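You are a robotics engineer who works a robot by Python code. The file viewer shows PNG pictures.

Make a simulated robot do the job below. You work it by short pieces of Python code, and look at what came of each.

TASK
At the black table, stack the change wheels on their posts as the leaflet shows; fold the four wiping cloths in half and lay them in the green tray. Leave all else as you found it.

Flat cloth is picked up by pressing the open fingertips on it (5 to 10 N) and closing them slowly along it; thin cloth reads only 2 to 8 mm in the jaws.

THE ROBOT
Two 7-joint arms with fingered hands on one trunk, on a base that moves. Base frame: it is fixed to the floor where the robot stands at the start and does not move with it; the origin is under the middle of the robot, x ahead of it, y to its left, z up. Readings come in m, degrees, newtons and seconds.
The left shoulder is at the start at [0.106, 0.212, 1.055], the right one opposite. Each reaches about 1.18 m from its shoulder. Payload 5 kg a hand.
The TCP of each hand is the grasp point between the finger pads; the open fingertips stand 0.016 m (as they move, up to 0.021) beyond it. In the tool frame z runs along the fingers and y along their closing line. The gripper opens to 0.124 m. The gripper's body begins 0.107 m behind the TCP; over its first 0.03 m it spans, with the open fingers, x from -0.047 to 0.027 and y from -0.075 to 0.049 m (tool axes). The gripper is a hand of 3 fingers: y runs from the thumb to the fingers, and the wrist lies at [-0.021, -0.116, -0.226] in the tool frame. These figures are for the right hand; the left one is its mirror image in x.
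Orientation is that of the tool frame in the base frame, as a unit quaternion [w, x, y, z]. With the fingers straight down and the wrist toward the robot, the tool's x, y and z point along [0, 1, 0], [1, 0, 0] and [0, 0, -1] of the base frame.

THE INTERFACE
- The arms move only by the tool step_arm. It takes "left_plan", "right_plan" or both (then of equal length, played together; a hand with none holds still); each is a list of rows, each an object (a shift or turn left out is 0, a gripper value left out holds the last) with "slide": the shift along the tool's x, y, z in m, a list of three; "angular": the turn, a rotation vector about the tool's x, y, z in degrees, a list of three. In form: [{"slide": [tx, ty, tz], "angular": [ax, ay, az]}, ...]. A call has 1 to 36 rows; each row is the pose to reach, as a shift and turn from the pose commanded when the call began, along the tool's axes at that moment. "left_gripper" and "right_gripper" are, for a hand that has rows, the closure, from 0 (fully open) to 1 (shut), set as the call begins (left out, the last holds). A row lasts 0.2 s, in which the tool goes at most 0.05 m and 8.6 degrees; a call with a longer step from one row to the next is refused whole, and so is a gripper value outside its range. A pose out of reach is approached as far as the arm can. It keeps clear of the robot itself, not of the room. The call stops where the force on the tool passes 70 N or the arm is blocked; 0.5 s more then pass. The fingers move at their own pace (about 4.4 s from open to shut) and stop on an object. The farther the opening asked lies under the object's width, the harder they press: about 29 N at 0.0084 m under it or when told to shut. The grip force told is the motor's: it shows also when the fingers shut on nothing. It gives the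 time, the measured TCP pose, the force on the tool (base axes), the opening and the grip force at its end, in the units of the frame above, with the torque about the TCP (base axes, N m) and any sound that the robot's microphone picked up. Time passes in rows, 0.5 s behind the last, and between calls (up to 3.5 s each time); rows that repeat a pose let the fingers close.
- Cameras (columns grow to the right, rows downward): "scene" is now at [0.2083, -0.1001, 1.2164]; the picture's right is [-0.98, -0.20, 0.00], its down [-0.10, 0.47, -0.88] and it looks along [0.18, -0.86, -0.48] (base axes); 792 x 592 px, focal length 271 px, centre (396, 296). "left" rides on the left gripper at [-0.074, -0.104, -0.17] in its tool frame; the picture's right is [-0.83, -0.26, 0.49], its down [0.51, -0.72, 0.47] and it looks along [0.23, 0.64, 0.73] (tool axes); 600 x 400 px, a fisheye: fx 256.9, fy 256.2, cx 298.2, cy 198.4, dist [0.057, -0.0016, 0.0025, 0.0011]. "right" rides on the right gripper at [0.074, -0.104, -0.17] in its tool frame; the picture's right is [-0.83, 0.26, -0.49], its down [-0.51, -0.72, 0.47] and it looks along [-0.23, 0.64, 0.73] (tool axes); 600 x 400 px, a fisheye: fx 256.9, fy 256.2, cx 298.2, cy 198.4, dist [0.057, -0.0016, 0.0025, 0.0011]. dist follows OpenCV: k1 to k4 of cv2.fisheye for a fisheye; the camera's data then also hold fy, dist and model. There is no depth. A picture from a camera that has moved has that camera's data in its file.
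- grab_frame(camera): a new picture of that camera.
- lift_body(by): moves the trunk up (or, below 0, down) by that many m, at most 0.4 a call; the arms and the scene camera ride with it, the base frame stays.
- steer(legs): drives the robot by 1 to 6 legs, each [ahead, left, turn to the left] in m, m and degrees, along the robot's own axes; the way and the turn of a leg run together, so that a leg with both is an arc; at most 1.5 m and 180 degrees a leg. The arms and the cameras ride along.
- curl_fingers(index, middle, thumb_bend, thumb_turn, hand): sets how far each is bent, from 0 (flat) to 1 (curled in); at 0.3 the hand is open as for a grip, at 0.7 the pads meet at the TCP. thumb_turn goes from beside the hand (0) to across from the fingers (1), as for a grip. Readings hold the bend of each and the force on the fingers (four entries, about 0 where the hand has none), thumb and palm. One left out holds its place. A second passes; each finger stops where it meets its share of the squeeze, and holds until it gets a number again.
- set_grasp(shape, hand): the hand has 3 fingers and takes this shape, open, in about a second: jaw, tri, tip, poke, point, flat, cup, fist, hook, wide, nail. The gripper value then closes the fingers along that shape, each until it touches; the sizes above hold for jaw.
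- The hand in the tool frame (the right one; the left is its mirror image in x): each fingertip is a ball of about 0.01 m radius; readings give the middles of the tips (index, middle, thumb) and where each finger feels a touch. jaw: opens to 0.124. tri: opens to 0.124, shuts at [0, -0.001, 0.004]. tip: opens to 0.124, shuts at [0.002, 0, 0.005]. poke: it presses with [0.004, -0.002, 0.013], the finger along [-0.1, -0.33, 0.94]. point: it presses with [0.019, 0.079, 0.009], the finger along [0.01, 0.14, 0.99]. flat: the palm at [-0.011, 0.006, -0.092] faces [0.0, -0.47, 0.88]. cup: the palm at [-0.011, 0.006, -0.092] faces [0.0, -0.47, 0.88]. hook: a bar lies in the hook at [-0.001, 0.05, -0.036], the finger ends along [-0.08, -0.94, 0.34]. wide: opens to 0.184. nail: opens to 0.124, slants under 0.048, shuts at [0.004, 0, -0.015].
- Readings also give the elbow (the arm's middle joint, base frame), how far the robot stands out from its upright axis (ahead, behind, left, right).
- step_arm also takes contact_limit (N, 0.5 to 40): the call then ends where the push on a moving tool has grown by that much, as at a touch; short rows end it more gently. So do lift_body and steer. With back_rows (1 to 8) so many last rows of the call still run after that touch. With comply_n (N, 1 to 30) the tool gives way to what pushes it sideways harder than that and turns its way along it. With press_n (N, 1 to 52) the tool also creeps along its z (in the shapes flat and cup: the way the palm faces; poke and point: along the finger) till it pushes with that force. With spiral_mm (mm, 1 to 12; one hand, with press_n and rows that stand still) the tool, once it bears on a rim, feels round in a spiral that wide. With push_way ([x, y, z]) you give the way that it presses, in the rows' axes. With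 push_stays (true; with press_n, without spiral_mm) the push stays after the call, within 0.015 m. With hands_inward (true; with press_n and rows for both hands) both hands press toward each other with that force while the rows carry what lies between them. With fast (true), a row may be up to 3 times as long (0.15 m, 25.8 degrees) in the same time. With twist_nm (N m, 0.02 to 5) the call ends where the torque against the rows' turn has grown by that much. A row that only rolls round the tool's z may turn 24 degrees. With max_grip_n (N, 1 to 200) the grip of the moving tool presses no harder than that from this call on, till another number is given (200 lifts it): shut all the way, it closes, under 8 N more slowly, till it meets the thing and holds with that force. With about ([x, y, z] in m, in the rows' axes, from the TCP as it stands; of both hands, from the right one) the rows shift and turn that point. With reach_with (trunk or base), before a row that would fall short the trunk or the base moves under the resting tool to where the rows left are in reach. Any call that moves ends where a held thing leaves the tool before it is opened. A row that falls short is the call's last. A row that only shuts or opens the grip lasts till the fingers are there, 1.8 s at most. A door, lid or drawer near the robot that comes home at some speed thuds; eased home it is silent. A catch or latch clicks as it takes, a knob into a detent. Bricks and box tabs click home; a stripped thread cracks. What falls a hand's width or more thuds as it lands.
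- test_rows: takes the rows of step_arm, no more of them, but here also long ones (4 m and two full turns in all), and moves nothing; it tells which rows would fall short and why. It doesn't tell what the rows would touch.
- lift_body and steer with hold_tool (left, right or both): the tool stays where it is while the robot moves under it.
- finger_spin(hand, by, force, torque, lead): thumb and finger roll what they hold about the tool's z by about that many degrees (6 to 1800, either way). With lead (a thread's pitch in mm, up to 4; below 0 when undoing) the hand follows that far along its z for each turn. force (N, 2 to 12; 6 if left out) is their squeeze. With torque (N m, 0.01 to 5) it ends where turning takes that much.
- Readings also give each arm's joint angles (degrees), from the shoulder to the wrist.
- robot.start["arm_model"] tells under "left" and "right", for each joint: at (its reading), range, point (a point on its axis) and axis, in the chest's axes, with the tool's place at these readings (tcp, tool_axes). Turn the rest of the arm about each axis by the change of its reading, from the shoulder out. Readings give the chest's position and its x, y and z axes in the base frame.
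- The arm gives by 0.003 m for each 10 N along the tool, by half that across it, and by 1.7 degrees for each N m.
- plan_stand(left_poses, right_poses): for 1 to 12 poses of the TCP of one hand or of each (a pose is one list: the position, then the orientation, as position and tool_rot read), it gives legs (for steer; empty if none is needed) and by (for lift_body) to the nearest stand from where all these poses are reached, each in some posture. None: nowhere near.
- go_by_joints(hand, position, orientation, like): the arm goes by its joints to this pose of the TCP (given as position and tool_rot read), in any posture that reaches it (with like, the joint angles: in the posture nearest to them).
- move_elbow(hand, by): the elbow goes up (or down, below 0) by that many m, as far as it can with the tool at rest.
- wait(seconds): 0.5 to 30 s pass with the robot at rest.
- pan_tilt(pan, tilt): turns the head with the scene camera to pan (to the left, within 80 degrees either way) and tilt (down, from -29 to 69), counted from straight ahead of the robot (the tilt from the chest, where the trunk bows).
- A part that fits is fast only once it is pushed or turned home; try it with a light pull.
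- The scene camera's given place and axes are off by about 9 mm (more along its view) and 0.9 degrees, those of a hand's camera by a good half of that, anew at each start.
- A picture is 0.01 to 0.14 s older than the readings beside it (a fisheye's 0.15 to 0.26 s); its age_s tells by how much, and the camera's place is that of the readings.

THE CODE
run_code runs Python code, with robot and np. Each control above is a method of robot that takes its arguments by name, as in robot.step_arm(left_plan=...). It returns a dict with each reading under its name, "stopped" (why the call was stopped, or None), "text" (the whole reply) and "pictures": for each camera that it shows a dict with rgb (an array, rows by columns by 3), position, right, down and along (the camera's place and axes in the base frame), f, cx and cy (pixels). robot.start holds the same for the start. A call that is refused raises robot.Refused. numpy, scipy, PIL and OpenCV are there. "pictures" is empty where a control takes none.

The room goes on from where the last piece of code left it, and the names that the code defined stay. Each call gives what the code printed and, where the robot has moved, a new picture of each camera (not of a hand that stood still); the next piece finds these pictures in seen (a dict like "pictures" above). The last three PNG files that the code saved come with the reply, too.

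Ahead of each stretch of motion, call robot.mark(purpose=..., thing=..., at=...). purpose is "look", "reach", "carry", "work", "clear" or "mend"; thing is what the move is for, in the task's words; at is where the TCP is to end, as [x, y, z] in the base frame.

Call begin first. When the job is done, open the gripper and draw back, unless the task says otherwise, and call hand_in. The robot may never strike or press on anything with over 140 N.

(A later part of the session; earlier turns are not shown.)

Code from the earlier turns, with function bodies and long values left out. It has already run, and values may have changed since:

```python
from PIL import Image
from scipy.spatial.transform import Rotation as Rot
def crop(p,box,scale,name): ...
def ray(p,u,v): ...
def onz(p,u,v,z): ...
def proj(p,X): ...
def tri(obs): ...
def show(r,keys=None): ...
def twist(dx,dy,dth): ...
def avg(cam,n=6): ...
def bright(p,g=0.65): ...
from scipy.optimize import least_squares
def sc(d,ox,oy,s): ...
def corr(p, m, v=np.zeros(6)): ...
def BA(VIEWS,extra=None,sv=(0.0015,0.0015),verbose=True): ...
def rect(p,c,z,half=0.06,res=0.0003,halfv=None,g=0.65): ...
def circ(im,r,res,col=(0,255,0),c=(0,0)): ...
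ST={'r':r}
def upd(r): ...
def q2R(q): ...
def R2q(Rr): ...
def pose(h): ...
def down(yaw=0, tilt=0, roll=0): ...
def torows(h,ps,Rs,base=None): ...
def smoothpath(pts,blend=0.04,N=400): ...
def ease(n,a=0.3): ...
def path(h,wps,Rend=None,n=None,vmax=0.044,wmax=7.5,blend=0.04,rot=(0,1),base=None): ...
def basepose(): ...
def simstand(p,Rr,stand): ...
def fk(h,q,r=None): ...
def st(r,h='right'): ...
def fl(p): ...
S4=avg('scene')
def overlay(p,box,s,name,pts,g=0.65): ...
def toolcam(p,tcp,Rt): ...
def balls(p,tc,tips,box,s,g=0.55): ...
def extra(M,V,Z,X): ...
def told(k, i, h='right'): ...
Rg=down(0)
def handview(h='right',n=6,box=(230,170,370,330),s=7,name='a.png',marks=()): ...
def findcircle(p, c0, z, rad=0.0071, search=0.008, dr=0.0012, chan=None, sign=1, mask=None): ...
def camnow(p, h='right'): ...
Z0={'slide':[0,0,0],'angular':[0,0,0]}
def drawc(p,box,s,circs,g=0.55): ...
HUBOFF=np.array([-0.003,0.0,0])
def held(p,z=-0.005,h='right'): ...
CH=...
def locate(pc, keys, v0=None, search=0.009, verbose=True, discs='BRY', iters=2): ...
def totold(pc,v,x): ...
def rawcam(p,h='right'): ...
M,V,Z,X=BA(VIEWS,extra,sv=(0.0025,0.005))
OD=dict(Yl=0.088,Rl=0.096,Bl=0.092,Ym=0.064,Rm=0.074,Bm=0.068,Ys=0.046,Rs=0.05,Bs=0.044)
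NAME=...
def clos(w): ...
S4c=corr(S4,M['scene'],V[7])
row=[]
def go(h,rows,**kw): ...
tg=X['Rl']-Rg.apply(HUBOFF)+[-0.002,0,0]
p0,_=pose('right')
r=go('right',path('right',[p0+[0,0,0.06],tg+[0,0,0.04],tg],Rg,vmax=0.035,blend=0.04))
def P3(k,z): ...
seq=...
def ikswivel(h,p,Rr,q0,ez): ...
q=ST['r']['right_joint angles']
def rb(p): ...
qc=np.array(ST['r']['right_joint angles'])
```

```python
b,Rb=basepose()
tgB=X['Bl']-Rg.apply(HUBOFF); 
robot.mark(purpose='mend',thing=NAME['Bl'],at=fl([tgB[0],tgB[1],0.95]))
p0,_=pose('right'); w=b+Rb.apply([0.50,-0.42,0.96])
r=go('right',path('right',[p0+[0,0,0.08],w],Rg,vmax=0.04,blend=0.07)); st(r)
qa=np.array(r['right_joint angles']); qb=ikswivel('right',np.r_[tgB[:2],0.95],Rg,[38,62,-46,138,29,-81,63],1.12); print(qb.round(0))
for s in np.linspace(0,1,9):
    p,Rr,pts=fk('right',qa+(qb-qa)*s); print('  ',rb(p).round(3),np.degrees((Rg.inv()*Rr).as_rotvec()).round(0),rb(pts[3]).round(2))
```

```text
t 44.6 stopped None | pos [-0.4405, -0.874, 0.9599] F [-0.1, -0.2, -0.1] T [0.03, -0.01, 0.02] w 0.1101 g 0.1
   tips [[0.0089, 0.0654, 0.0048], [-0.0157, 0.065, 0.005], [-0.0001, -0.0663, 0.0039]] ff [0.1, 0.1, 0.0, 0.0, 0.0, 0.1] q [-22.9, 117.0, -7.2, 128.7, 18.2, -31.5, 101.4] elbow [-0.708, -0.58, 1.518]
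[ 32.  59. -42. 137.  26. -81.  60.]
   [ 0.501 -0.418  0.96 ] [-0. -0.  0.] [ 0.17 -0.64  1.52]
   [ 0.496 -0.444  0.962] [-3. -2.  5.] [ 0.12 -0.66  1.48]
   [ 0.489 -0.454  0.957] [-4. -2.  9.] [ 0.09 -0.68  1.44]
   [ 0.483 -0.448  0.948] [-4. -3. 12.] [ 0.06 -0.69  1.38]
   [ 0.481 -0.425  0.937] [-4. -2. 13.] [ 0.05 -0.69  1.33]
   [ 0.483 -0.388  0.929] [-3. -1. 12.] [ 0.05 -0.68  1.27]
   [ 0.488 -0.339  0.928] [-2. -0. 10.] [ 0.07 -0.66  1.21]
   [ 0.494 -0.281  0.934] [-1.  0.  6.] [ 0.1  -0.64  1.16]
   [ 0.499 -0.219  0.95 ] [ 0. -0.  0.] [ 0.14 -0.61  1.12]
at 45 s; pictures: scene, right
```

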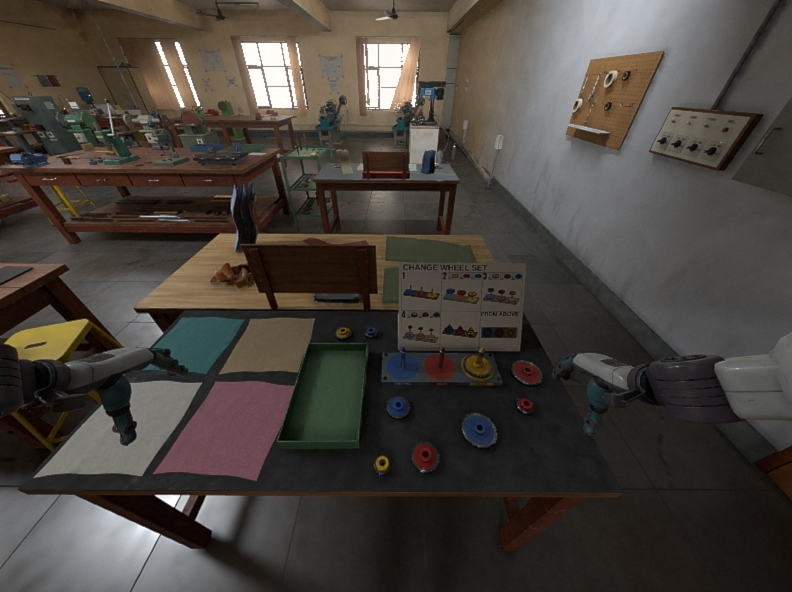

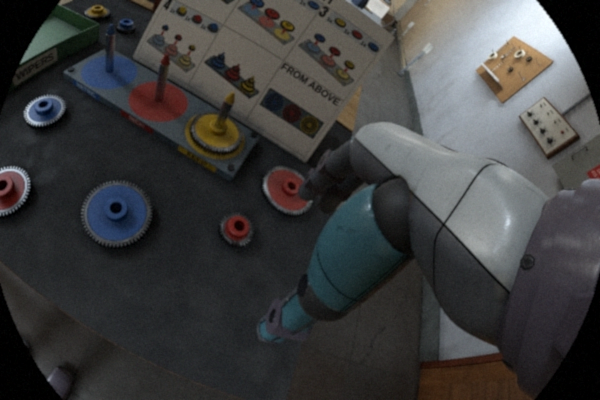

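```python
tg=np.r_[tgB[:2],0.91]
qb=ikswivel('right',tg,Rg,qb,1.05); print(qb.round(0))
print([rb(fk('right',qa+(qb-qa)*s)[0]).round(3).tolist() for s in np.linspace(0,1,7)])
robot.mark(purpose='reach',thing=NAME['Bl'],at=fl([tgB[0],tgB[1],0.814]))
r=upd(robot.go_by_joints(hand='right',position=fl(tg),orientation=fl(R2q(Rg)),like=fl(qb))); st(r)
seq=[P3('Bl',0.814),P3('Bl',0.94),P3('dB',0.94),P3('dB',0.83),P3('dB',0.94),P3('Rl',0.94),P3('Rl',0.814),P3('Rl',0.94),P3('dR',0.94),P3('dR',0.83),P3('dR',0.94),P3('Ym',0.94),P3('Ym',0.814),P3('Ym',0.94),P3('dY',0.94),P3('dY',0.85)]
print(robot.test_rows(right_plan=torows('right',seq,[Rg]*len(seq)))['text'])
Ra=avg('right',8); Rac=camnow(Ra)
va,fa=locate(Rac,['Bl','Bm','Rm','Ys','Rs','s4','dB','dR'])
print(totold(Rac,va,X['Bl']).round(4))
overlay(corr(Rac,np.zeros(6),va),(0,0,400,400),3.3,'a.png',X)
```

```text
[ 20.  50. -31. 134.  20. -81.  51.]
[[0.501, -0.418, 0.96], [0.495, -0.446, 0.953], [0.486, -0.449, 0.936], [0.482, -0.424, 0.916], [0.484, -0.375, 0.9], [0.491, -0.304, 0.896], [0.499, -0.219, 0.91]]
t 49.2 stopped None | pos [-0.2433, -0.8418, 0.9103] F [-0.1, 0.0, -0.2] T [-0.02, -0.03, 0.01] w 0.1101 g 0.1
   tips [[0.0089, 0.0654, 0.0048], [-0.0157, 0.065, 0.005], [-0.0001, -0.0663, 0.0039]] ff [0.0, 0.0, 0.0, 0.0, 0.0, 0.0] q [20.3, 50.9, -31.2, 134.0, 20.1, -80.8, 51.4] elbow [-0.6501, -0.5, 1.0521]
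every row is in reach
right fingertips at the last pose, as now bent (base frame): [[-0.239, -1.109, 0.845], [-0.263, -1.112, 0.845], [-0.268, -0.98, 0.846]]
v [ 9.  -0.5  4.6] [-0.11 -0.38  0.71] {'Bl': (0.99, [-0.2, -0.3]), 'Bm': (0.99, [-0.1, -0.1]), 'Rm': (1.0, [0.2, -0.1]), 'Ys': (1.0, [-0.3, 0.3]), 'dB': (0.88, [0.1, -0.0]), 'dR': (0.86, [0.2, 0.2])} missed {'Rs': 0.44, 's4': 0.0}
[-0.2587 -0.8414  0.816 ]
at 49 s; pictures: scene, right, a.png
```

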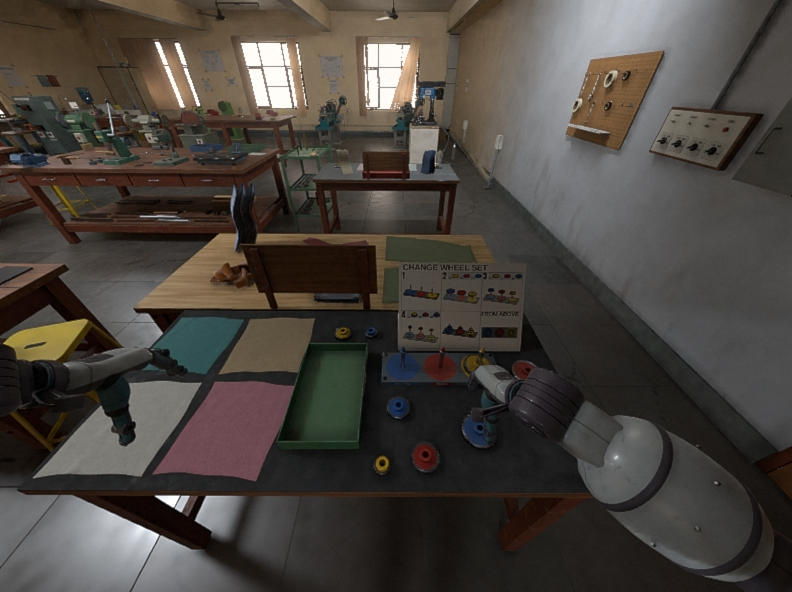

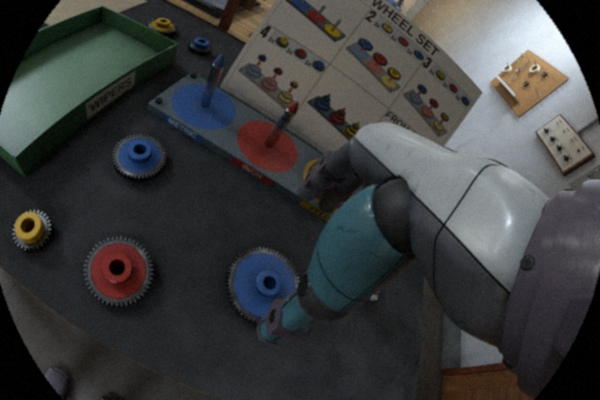

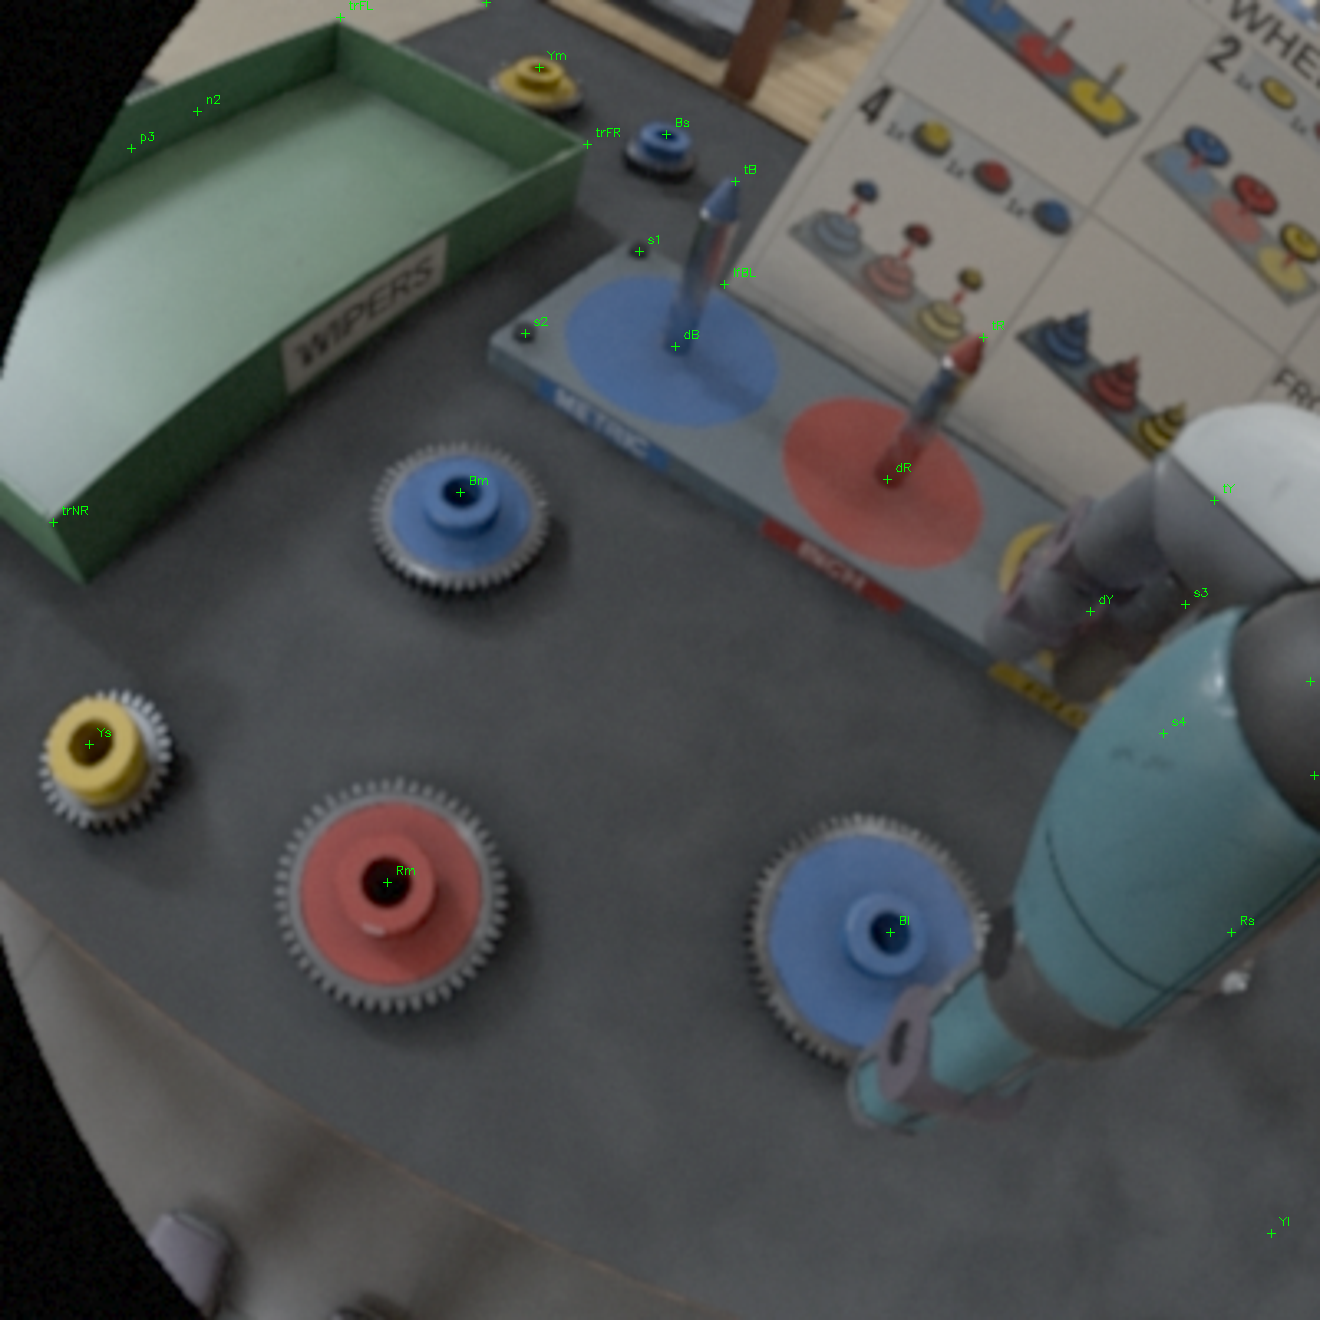

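```python
LOG=[(np.array(ST['r']['right_joint angles']),dict(ST['r']),Rac,va)]
def level(v,Rg):
    # told orientation that makes the tool truly level
    w=np.array([v[3],v[4],0]); return Rot.from_rotvec(w).inv()*Rg
def settle(h,g,Rt,vmax=0.03):
    p0,_=pose(h); d=p0[2]-g[2]
    r=go(h,path(h,[g+[0,0,min(0.6*d,0.04)],g],Rt,vmax=vmax,blend=0.02)); return r
def grip(k,pc,v,Rw,press=0.001,force=15):
    hb=totold(pc,v,X[k]); c,s=findcircle(pc,hb,hb[2],0.0071,0.003,0.0016)
    print('hub',hb.round(4),c.round(4),round(s,2))
    if s>0.6: hb=c
    Rt=level(v,Rw); g=hb-Rt.apply(HUBOFF); g[2]=hb[2]-0.0225+0.0163-press
    r=settle('right',g,Rt); st(r)
    if max(r['right_finger forces'])<0.8:
        r=upd(robot.step_arm(right_plan=[Z0]*2,press_n=3)); st(r)
    if r['right_contact_force'][2]>12 or pose('right')[0][2]-g[2]>0.005: raise RuntimeError('fingers landed on something')
    r=upd(robot.step_arm(right_plan=[Z0],right_gripper=1.0,max_grip_n=force)); st(r)
    return r
r=grip('Bl',Rac,va,Rg)
```

```text
hub [-0.2587 -0.8414  0.816 ] [-0.259  -0.8413  0.816 ] 0.99
t 50.5 stopped None | pos [-0.2558, -0.8414, 0.81] F [-0.4, -0.3, 3.1] T [-0.1, 0.02, 0.0] w 0.1098 g 0.1
   tips [[0.0089, 0.0654, 0.0048], [-0.0156, 0.0633, 0.0043], [-0.0001, -0.0663, 0.0039]] ff [0.0, 2.6, 0.0, 0.0, 0.4, 0.1] q [13.5, 49.2, -33.3, 125.5, 12.5, -69.0, 51.2] elbow [-0.6462, -0.4611, 1.0339]
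   extra {'right_touch': [None, [-0.0148, 0.0657, 0.016], None]}
t 52.7 stopped None | pos [-0.2553, -0.8409, 0.8106] F [0.0, 0.9, 4.9] T [0.06, -0.01, 0.08] w 0.084 g 14.7
   tips [[0.0094, 0.0537, 0.0045], [-0.0162, 0.0534, 0.004], [-0.0003, -0.0521, 0.003]] ff [8.9, 5.8, 0.0, 0.0, 16.2, 0.0] q [13.6, 49.2, -33.3, 125.6, 12.8, -69.1, 51.1] elbow [-0.646, -0.4619, 1.0338]
   extra {'left_mean force': [-0.2, -0.2, 0.13], 'right_mean force': [-0.03, -0.04, 4.14], 'right_touch': [[0.0075, 0.0455, 0.0047], [-0.0146, 0.0471, 0.0078], [0.001, -0.047, 0.0063]]}
at 53 s; pictures: scene, right
```

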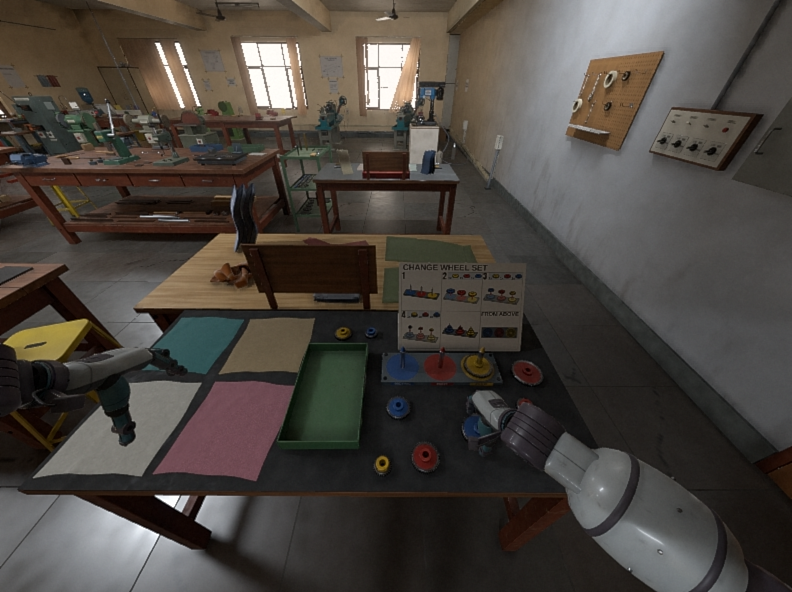

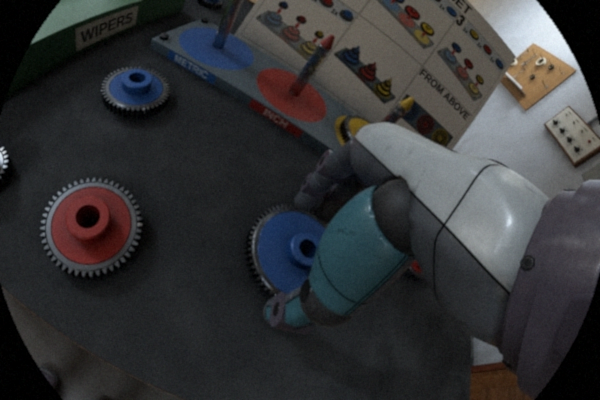

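```python
def carry(k,off,Rw,lift=0.95,bl=0.09):
    tip=X['t'+k[0]]+np.array(off); tgt=tip-Rw.apply(HUBOFF); tgt[2]=tip[2]+0.033
    robot.mark(purpose='carry',thing=NAME[k],at=fl([tgt[0],tgt[1],tip[2]-0.077+0.022*'lms'.index(k[1])]))
    p0,R0=pose('right'); top=np.r_[p0[:2],tgt[2]+0.01]
    pr=torows('right',[p0+[0,0,0.004]],[R0])+path('right',[top,tgt+[0,0,0.01],tgt],Rw,vmax=0.036,blend=[bl,0.03],rot=(0.25,0.9))
    # the first row eases the wheel off the table; later rows start above it
    s0=pr[0]['slide'][2]
    pr=[pr[0]]+[x for x in pr[1:] if x['slide'][2]<s0-0.003 or np.hypot(*x['slide'][:2])>0.01]
    r=go('right',pr); st(r); return r
r=carry('Bl',[-0.010,0,-0.004],Rg)
def aim(keys,v0=None,name='a.png',box=(0,0,400,400)):
    p=avg('right',8); pc=camnow(p); v,f=locate(pc,keys,v0)
    overlay(corr(pc,np.zeros(6),v),box,3.3,name,X)
    hc,s=held(p); print('bore in tool',hc.round(4),round(s,2))
    LOG.append((np.array(ST['r']['right_joint angles']),dict(ST['r']),pc,v))
    return pc,v,f,hc
pc,v,f,hc=aim(['Ym','Bs','Bm','Rm','Ys','s2','dB'],va)
print(totold(pc,v,X['tB']).round(4))
```

```text
t 56.2 stopped None | pos [-0.0284, -1.0091, 0.9348] F [-0.4, -0.1, -5.5] T [0.02, -0.08, 0.04] w 0.0829 g 15.0
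   tips [[0.0094, 0.0537, 0.0045], [-0.0162, 0.0534, 0.004], [-0.0003, -0.0521, 0.003]] ff [9.5, 5.7, 0.0, 0.0, 15.0, 0.1] q [46.8, 21.4, -43.8, 105.5, 14.2, -89.2, 45.9] elbow [-0.4152, -0.6719, 1.0051]
   extra {'right_touch': [[0.0076, 0.0461, 0.0045], [-0.0154, 0.0453, 0.0052], [-0.0003, -0.0441, 0.004]]}
v [10.9  0.7  6. ] [-0.19 -0.25  0.79] {'Ym': (0.99, [-0.4, -0.1]), 'Bs': (0.99, [0.1, -0.0]), 'Bm': (0.99, [-0.1, -0.1]), 's2': (0.97, [0.1, -0.1]), 'dB': (0.55, [2.4, 0.3])} missed {}
bore in tool [-0.0032 -0.0002 -0.005 ] 1.0
[-0.0346 -1.0079  0.9012]
at 56 s; pictures: scene, right, a.png
```

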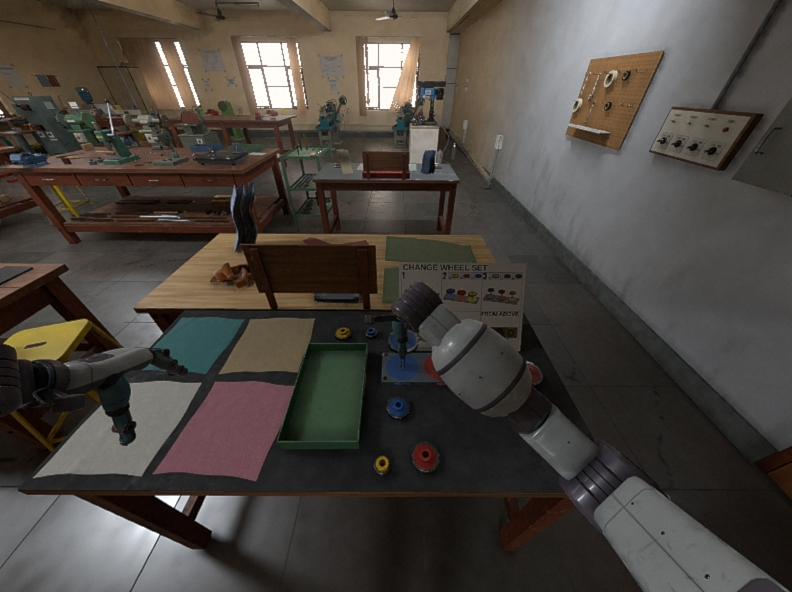

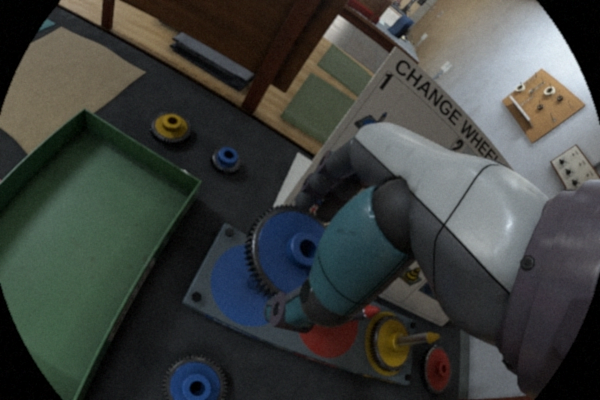

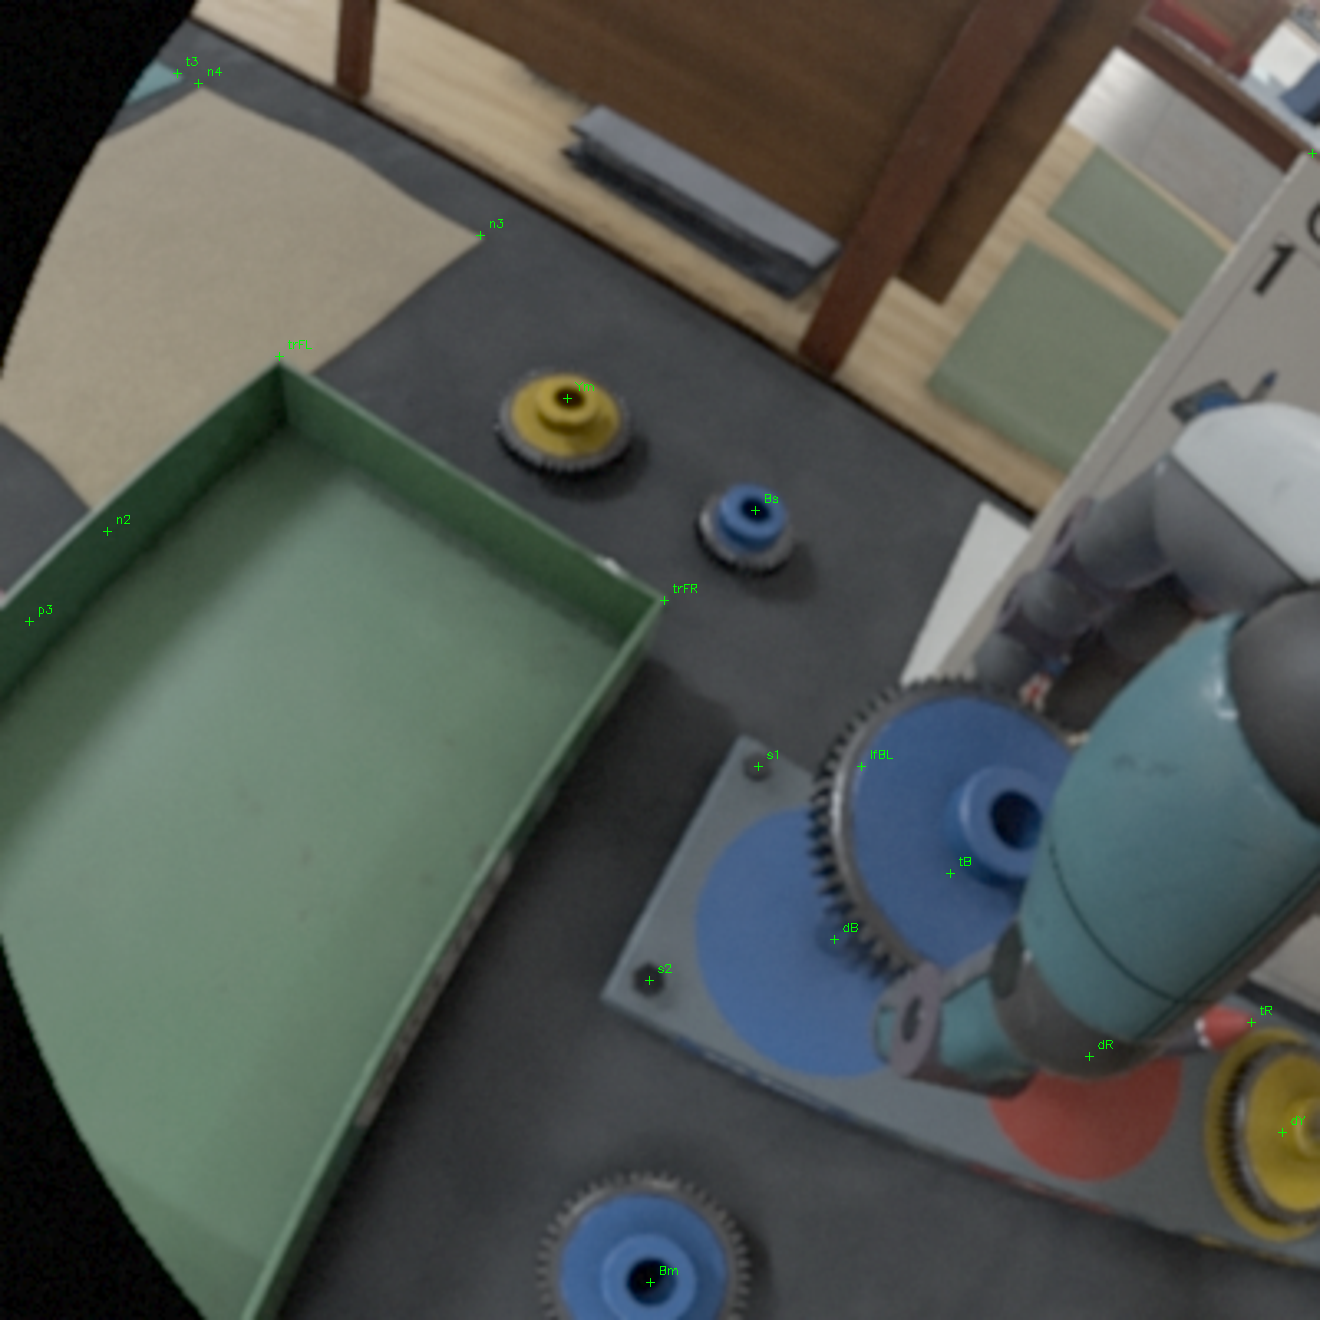

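```python
def insert(k,pc,v,hc,Rw,bias=(0,-0.0005,0),limit=7,wt=0.0015):
    tip=totold(pc,v,X['t'+k[0]])+bias; Rt=level(v,Rw)
    tgt=tip-Rt.apply(hc+[0,0,0.01]); seat=tip[2]-0.0933+0.016+0.022*'lms'.index(k[1])
    p0,R0=pose('right'); z0=tip[2]+0.017
    zs=[(p0[2]+z0)/2+0.002,z0+0.003,z0-0.002,z0-0.007,z0-0.012,z0-0.017]
    n=max(1,int(np.ceil((zs[-1]-seat-0.006)/0.009))); zs+=list(np.linspace(zs[-1],seat+0.006,n+1)[1:])+[seat+0.003,seat+0.0005,seat-0.0015,seat-0.003,seat-0.0045,seat-0.006]
    ps=[np.array([tgt[0],tgt[1],z]) for z in zs]; ps[0][:2]=0.3*p0[:2]+0.7*ps[0][:2]
    r=go('right',torows('right',ps,[Rt]*len(ps)),contact_limit=limit); r2=dict(r); r2['stopped']=str(r['stopped'])[:18]
    st({a:c for a,c in r2.items() if not a.startswith('stopped in')}); print('seat expected',round(seat,4),'aim',tgt[:2].round(4))
    return abs(pose('right')[0][2]-seat)<0.004
ok=insert('Bl',pc,v,hc,Rg); print(ok)
```

```text
t 62.1 stopped stopped in row 20  | pos [-0.031, -1.0083, 0.8234] F [0.8, 0.6, -3.6] T [0.04, 0.04, -0.03] w 0.0826 g 15.1
   tips [[0.0094, 0.0537, 0.0045], [-0.0162, 0.0534, 0.004], [-0.0003, -0.0521, 0.003]] ff [9.3, 5.7, 0.0, 0.0, 15.4, 0.0] q [41.2, 21.5, -46.1, 98.1, 9.6, -77.4, 46.6] elbow [-0.4191, -0.6349, 0.9783]
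   extra {'right_touch': [[0.0064, 0.0459, 0.0049], [-0.015, 0.0458, 0.0034], [0.0002, -0.0449, 0.0025]]}
seat expected 0.8239 aim [-0.0314 -1.0081]
True
at 62 s; pictures: scene, right
```

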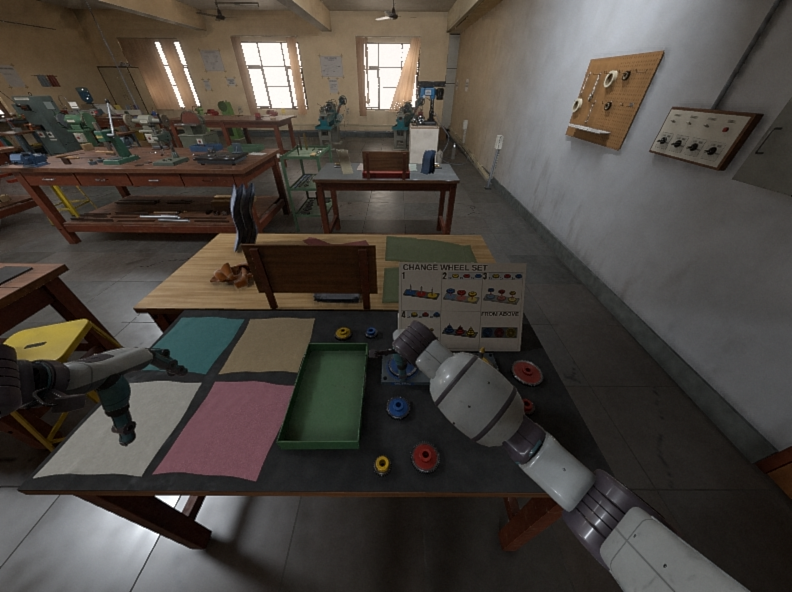

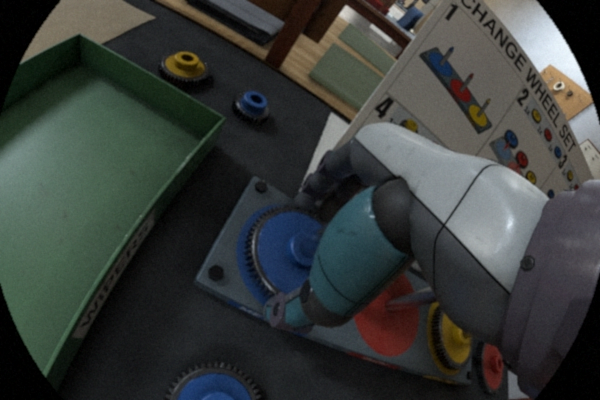

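```python
def nextwheel(kprev,k,off,Rw,w,hover=0.85,top=0.935,wopen=None):
    p0,_=pose('right')
    robot.mark(purpose='clear',thing=NAME[kprev],at=fl([p0[0],p0[1],top]))
    r=upd(robot.step_arm(right_plan=[Z0],right_gripper=clos(wopen or w)))
    print('released',r['right_width'],r['right_contact_force'],r['right_finger forces'])
    tg=X[k]-Rw.apply(HUBOFF)+off; tg[2]=hover+off[2]
    robot.mark(purpose='reach',thing=NAME[k],at=fl([tg[0],tg[1],0.814+off[2]]))
    p0,_=pose('right')
    r=go('right',path('right',[np.r_[p0[:2],top+0.005],np.r_[tg[:2],top],tg],Rw,vmax=0.04,blend=0.045,rot=(0.25,0.8)),right_gripper=clos(w)); st(r); return r
r=nextwheel('Bl','Rl',np.array([-0.012,0.001,-0.003]),Rg,0.112)
def look(keys,v0=None,name='a.png',box=(0,0,400,400)):
    p=avg('right',8); pc=camnow(p); v,f=locate(pc,keys,v0)
    overlay(corr(pc,np.zeros(6),v),box,3.3,name,X)
    LOG.append((np.array(ST['r']['right_joint angles']),dict(ST['r']),pc,v))
    return pc,v
pc,v=look(['Rl','Rs','s3','s4','dR','dY'],va)
```

```text
released 0.1115 [0.1, -0.1, 0.3] [0.0, 0.1, 0.0, 0.1, 0.0, 0.1]
t 68.1 stopped None | pos [-0.4219, -1.0514, 0.8472] F [0.0, -0.1, 0.3] T [0.05, 0.01, 0.01] w 0.1115 g 0.1
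   tips [[0.0078, 0.0664, 0.0046], [-0.0157, 0.0664, 0.0052], [-0.0005, -0.0672, 0.0027]] ff [0.0, 0.1, 0.0, 0.0, 0.0, 0.1] q [28.0, 51.7, -23.5, 97.9, 39.1, -58.1, 24.3] elbow [-0.6521, -0.5411, 1.075]
v [ 8.3 -0.9  3.5] [-0.18 -0.56  0.96] {'Rl': (0.99, [-1.6, -0.8]), 'Rs': (1.0, [0.2, 0.2]), 's3': (0.65, [0.2, -2.9]), 's4': (0.71, [0.0, 3.1]), 'dR': (0.75, [0.4, -0.3]), 'dY': (0.77, [-0.9, 0.3])} missed {}
at 68 s; pictures: scene, right, a.png
```

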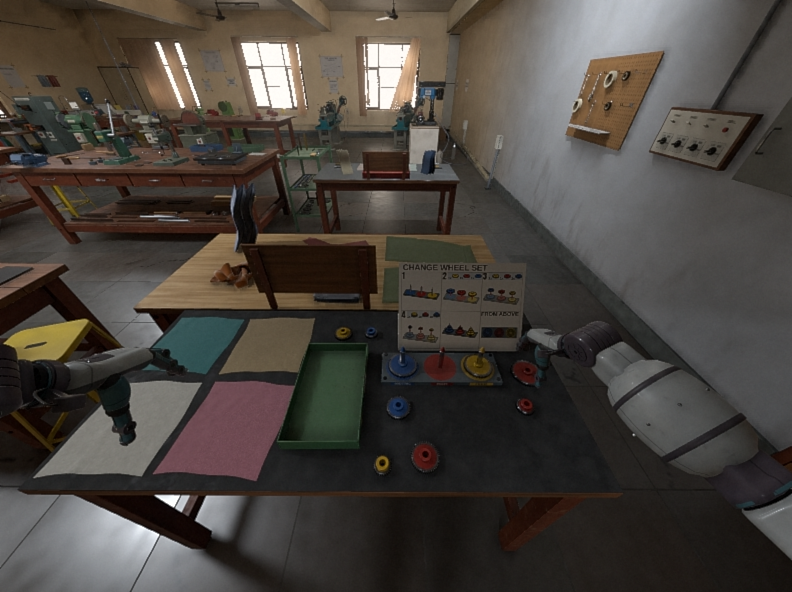

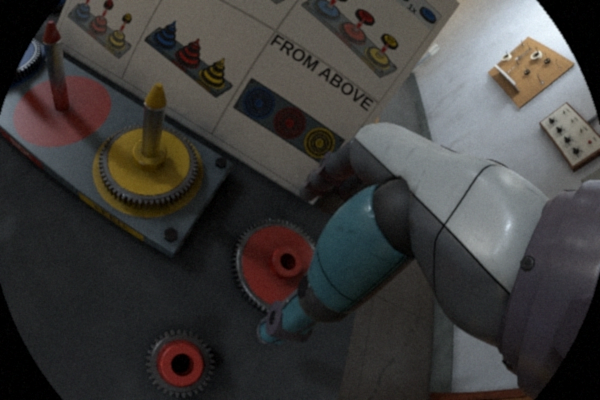

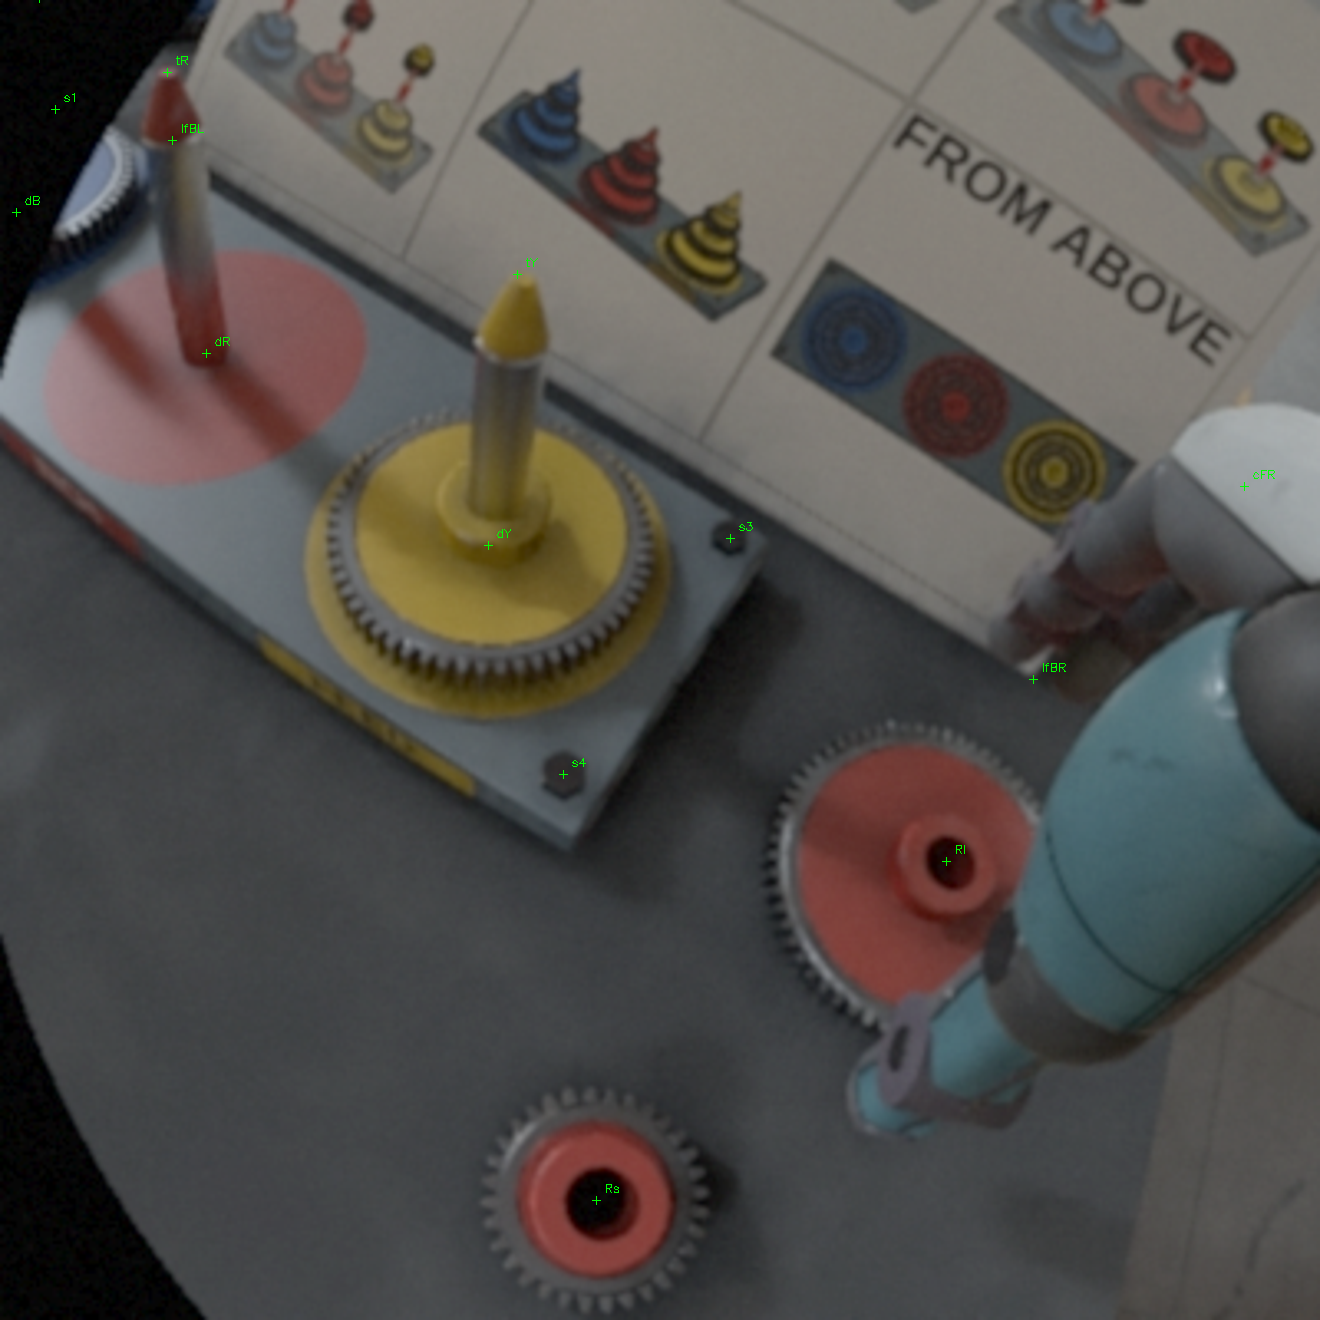

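```python
import inspect
def locate(pc,keys,v0=None,search=0.007,verbose=True,iters=2,manual={}):
    v=np.zeros(6) if v0 is None else np.array(v0,float); vp=v.copy()
    for it in range(iters):
        q=corr(pc,np.zeros(6),v); f=dict(manual); scs={k:1 for k in manual}
        for k in keys:
            u=proj(q,X[k])[0]
            if not(8<u[0]<592 and 8<u[1]<392) or np.hypot(u[0]-298,u[1]-198)>292: continue
            sr=search if it==0 else 0.002
            if k[0]=='s': c,s=findcircle(q,X[k],X[k][2],0.0056,sr,0.0016)
            elif k[0]=='d': c,s=findcircle(q,X[k],X[k][2],0.051,sr,0.002,CH[k[1]],-1)
            else: c,s=findcircle(q,X[k],X[k][2],0.0071,sr,0.0016)
            scs[k]=round(s,2)
            if s>(0.6 if k[0]=='d' else 0.55): f[k]=tuple(proj(q,c)[0])
        def res(v):
            q=corr(pc,np.zeros(6),v); return np.r_[((proj(q,[X[k] for k in f])-np.array(list(f.values())))/0.4).ravel(),(v-vp)[:3]/0.003,(v-vp)[3:]/0.004]
        v=least_squares(res,v,loss='cauchy',f_scale=2,x_scale=0.001).x
    e=res(v)[:-6].reshape(-1,2)*0.4
    if verbose: print('v',(v[:3]*1000).round(1),np.degrees(v[3:]).round(2),{k:(float(scs[k]),ee.round(1).tolist()) for k,ee in zip(f,e)},'missed',{k:float(s) for k,s in scs.items() if k not in f})
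    return v,f
v,f=locate(pc,['Rl','Rs','s3','s4','dR','dY'],va)
r=grip('Rl',pc,v,Rg)
def gripok(k): 
    w=ST['r']['right_width']; good=abs(w-(OD[k]-0.008))<0.006 and ST['r']['right_grip_force']>8; print('grip ok',good,w); return good
if gripok('Rl'):
    r=carry('Rl',[-0.0125,0.0005,-0.0055],Rg,bl=0.05)
    pc,v,f,hc=aim(['Ym','Bs','Bm','s1','s2','dB','dR'],LOG[1][3]); print(totold(pc,v,X['tR']).round(4))
```

```text
v [ 9.2 -1.4  4.2] [-0.04 -0.38  0.93] {'Rl': (0.99, [-1.7, -0.5]), 'Rs': (1.0, [0.4, 0.4]), 's3': (0.94, [0.2, 0.0]), 's4': (0.98, [-0.2, -0.3]), 'dR': (0.76, [0.4, -0.2]), 'dY': (0.77, [-0.8, 0.8])} missed {}
hub [-0.4247 -1.0508  0.8165] [-0.4263 -1.0514  0.8165] 0.99
t 69.0 stopped None | pos [-0.4238, -1.051, 0.8108] F [0.0, -0.7, 3.2] T [-0.11, 0.02, 0.0] w 0.1115 g 0.1
   tips [[0.0078, 0.0664, 0.0046], [-0.0158, 0.0655, 0.0039], [-0.0005, -0.0672, 0.0027]] ff [0.0, 2.6, 0.0, 0.1, 0.4, 0.0] q [26.8, 50.0, -24.4, 95.0, 37.1, -54.8, 23.5] elbow [-0.6428, -0.536, 1.0621]
   extra {'right_touch': [None, [-0.0121, 0.0679, 0.0167], [0.0, -0.0677, 0.0138]]}
t 71.4 stopped None | pos [-0.4233, -1.0508, 0.8116] F [-0.3, -0.4, 6.0] T [0.1, 0.02, -0.04] w 0.089 g 15.0
   tips [[0.0081, 0.0529, 0.0048], [-0.0161, 0.0517, 0.0049], [0.0006, -0.0546, 0.0048]] ff [8.4, 5.2, 0.0, 0.0, 13.6, 0.0] q [27.1, 50.0, -24.5, 95.0, 37.3, -55.3, 23.4] elbow [-0.6419, -0.5371, 1.0629]
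   extra {'left_mean force': [-0.2, -0.42, 0.28], 'right_mean force': [0.18, -0.43, 5.41], 'right_touch': [[0.0077, 0.046, 0.0053], [-0.013, 0.0462, 0.0074], [0.0003, -0.0508, 0.0068]]}
grip ok True 0.089
t 74.9 stopped None | pos [-0.1499, -1.0278, 0.9326] F [0.2, -0.1, -5.5] T [0.03, 0.02, -0.01] w 0.0883 g 15.2
   tips [[0.0092, 0.0519, 0.0044], [-0.0146, 0.052, 0.0046], [0.0006, -0.0546, 0.0048]] ff [8.6, 4.7, 0.0, 0.1, 13.2, 0.0] q [42.7, 32.4, -36.7, 108.5, 21.7, -83.6, 40.7] elbow [-0.507, -0.6409, 1.0208]
   extra {'right_touch': [[0.0074, 0.0458, 0.0043], [-0.0146, 0.0444, 0.0052], [-0.002, -0.0479, 0.0042]]}
v [10.5  0.2  5.7] [-0.16 -0.23  0.86] {'Ym': (0.98, [-0.5, 0.0]), 'Bs': (0.99, [-0.1, 0.1]), 'Bm': (1.0, [-0.2, -0.0]), 's1': (0.93, [0.6, -0.1]), 's2': (0.9, [0.3, -0.1]), 'dB': (0.69, [-0.1, 2.0])} missed {'dR': 0.55}
bore in tool [-0.0019 -0.0014 -0.005 ] 1.0
[-0.1524 -1.0258  0.9014]
at 75 s; pictures: scene, right, a.png
```

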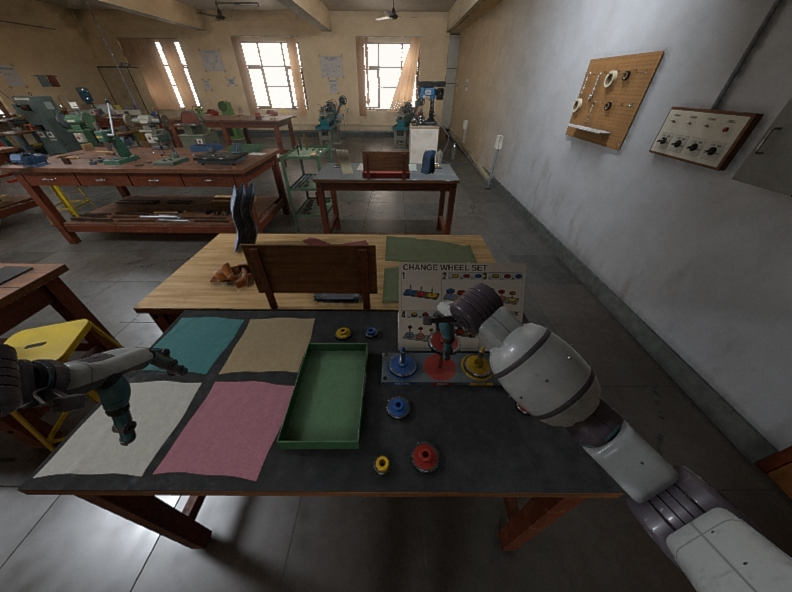

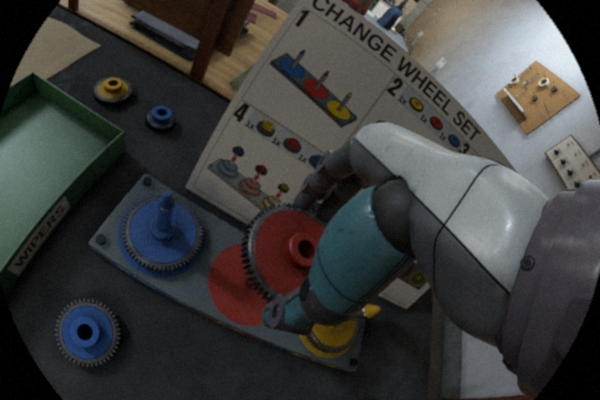

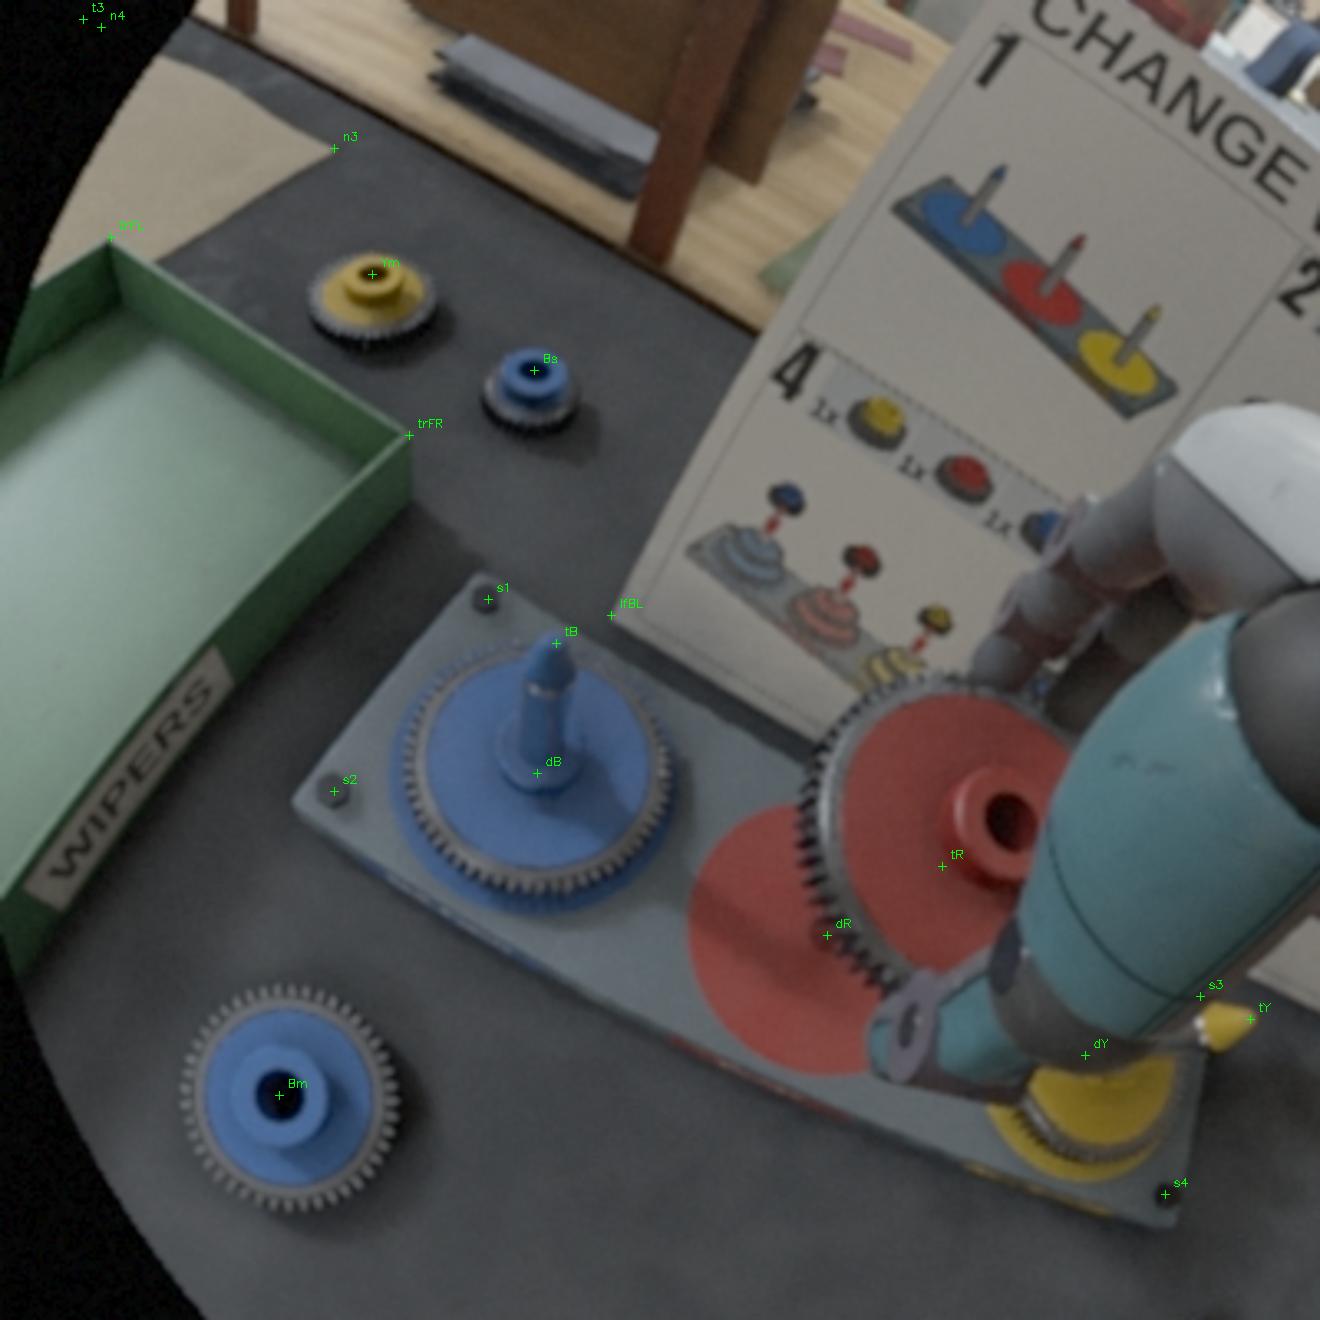

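```python
ok=insert('Rl',pc,v,hc,Rg); print(ok)
if ok:
    r=nextwheel('Rl','Rm',np.array([-0.012,0.001,-0.005]),Rg,0.092,wopen=0.108,hover=0.86,top=0.93)
    pc,v=look(['Rm','Ys','Bm','s1','s2'],va)
```

```text
t 80.5 stopped stopped in row 19  | pos [-0.1503, -1.0269, 0.8247] F [0.5, 0.0, -3.7] T [0.07, 0.02, 0.01] w 0.0877 g 14.9
   tips [[0.0092, 0.0519, 0.0044], [-0.0146, 0.052, 0.0046], [0.0006, -0.0546, 0.0048]] ff [8.9, 5.5, 0.1, 0.1, 13.9, 0.0] q [37.2, 31.2, -39.1, 101.2, 16.5, -72.7, 41.2] elbow [-0.5019, -0.6079, 0.9932]
   extra {'right_touch': [[0.0073, 0.0471, 0.0045], [-0.0149, 0.0443, 0.0049], [-0.0004, -0.0483, 0.0042]]}
seat expected 0.8241 aim [-0.1504 -1.0274]
True
released 0.1072 [0.0, 0.2, 0.2] [0.0, 0.1, 0.0, 0.1, 0.1, 0.1]
t 85.1 stopped None | pos [-0.1204, -0.7549, 0.8539] F [-0.1, -0.2, -0.3] T [0.02, -0.03, 0.02] w 0.0928 g 0.0
   tips [[0.0083, 0.056, 0.0046], [-0.0146, 0.0565, 0.005], [0.0, -0.0577, 0.0042]] ff [0.1, 0.1, 0.1, 0.0, 0.0, 0.0] q [19.5, 36.9, -47.7, 134.8, -0.2, -89.2, 57.0] elbow [-0.5578, -0.4872, 0.9701]
v [8.6 0.1 8.3] [-0.75 -0.38  0.62] {'Rm': (0.98, [0.0, -0.2]), 'Ys': (0.99, [-0.1, 0.1]), 'Bm': (0.95, [-0.1, -0.0]), 's1': (0.71, [0.3, -0.3]), 's2': (0.79, [0.1, 0.2])} missed {}
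at 85 s; pictures: scene, right, a.png
```

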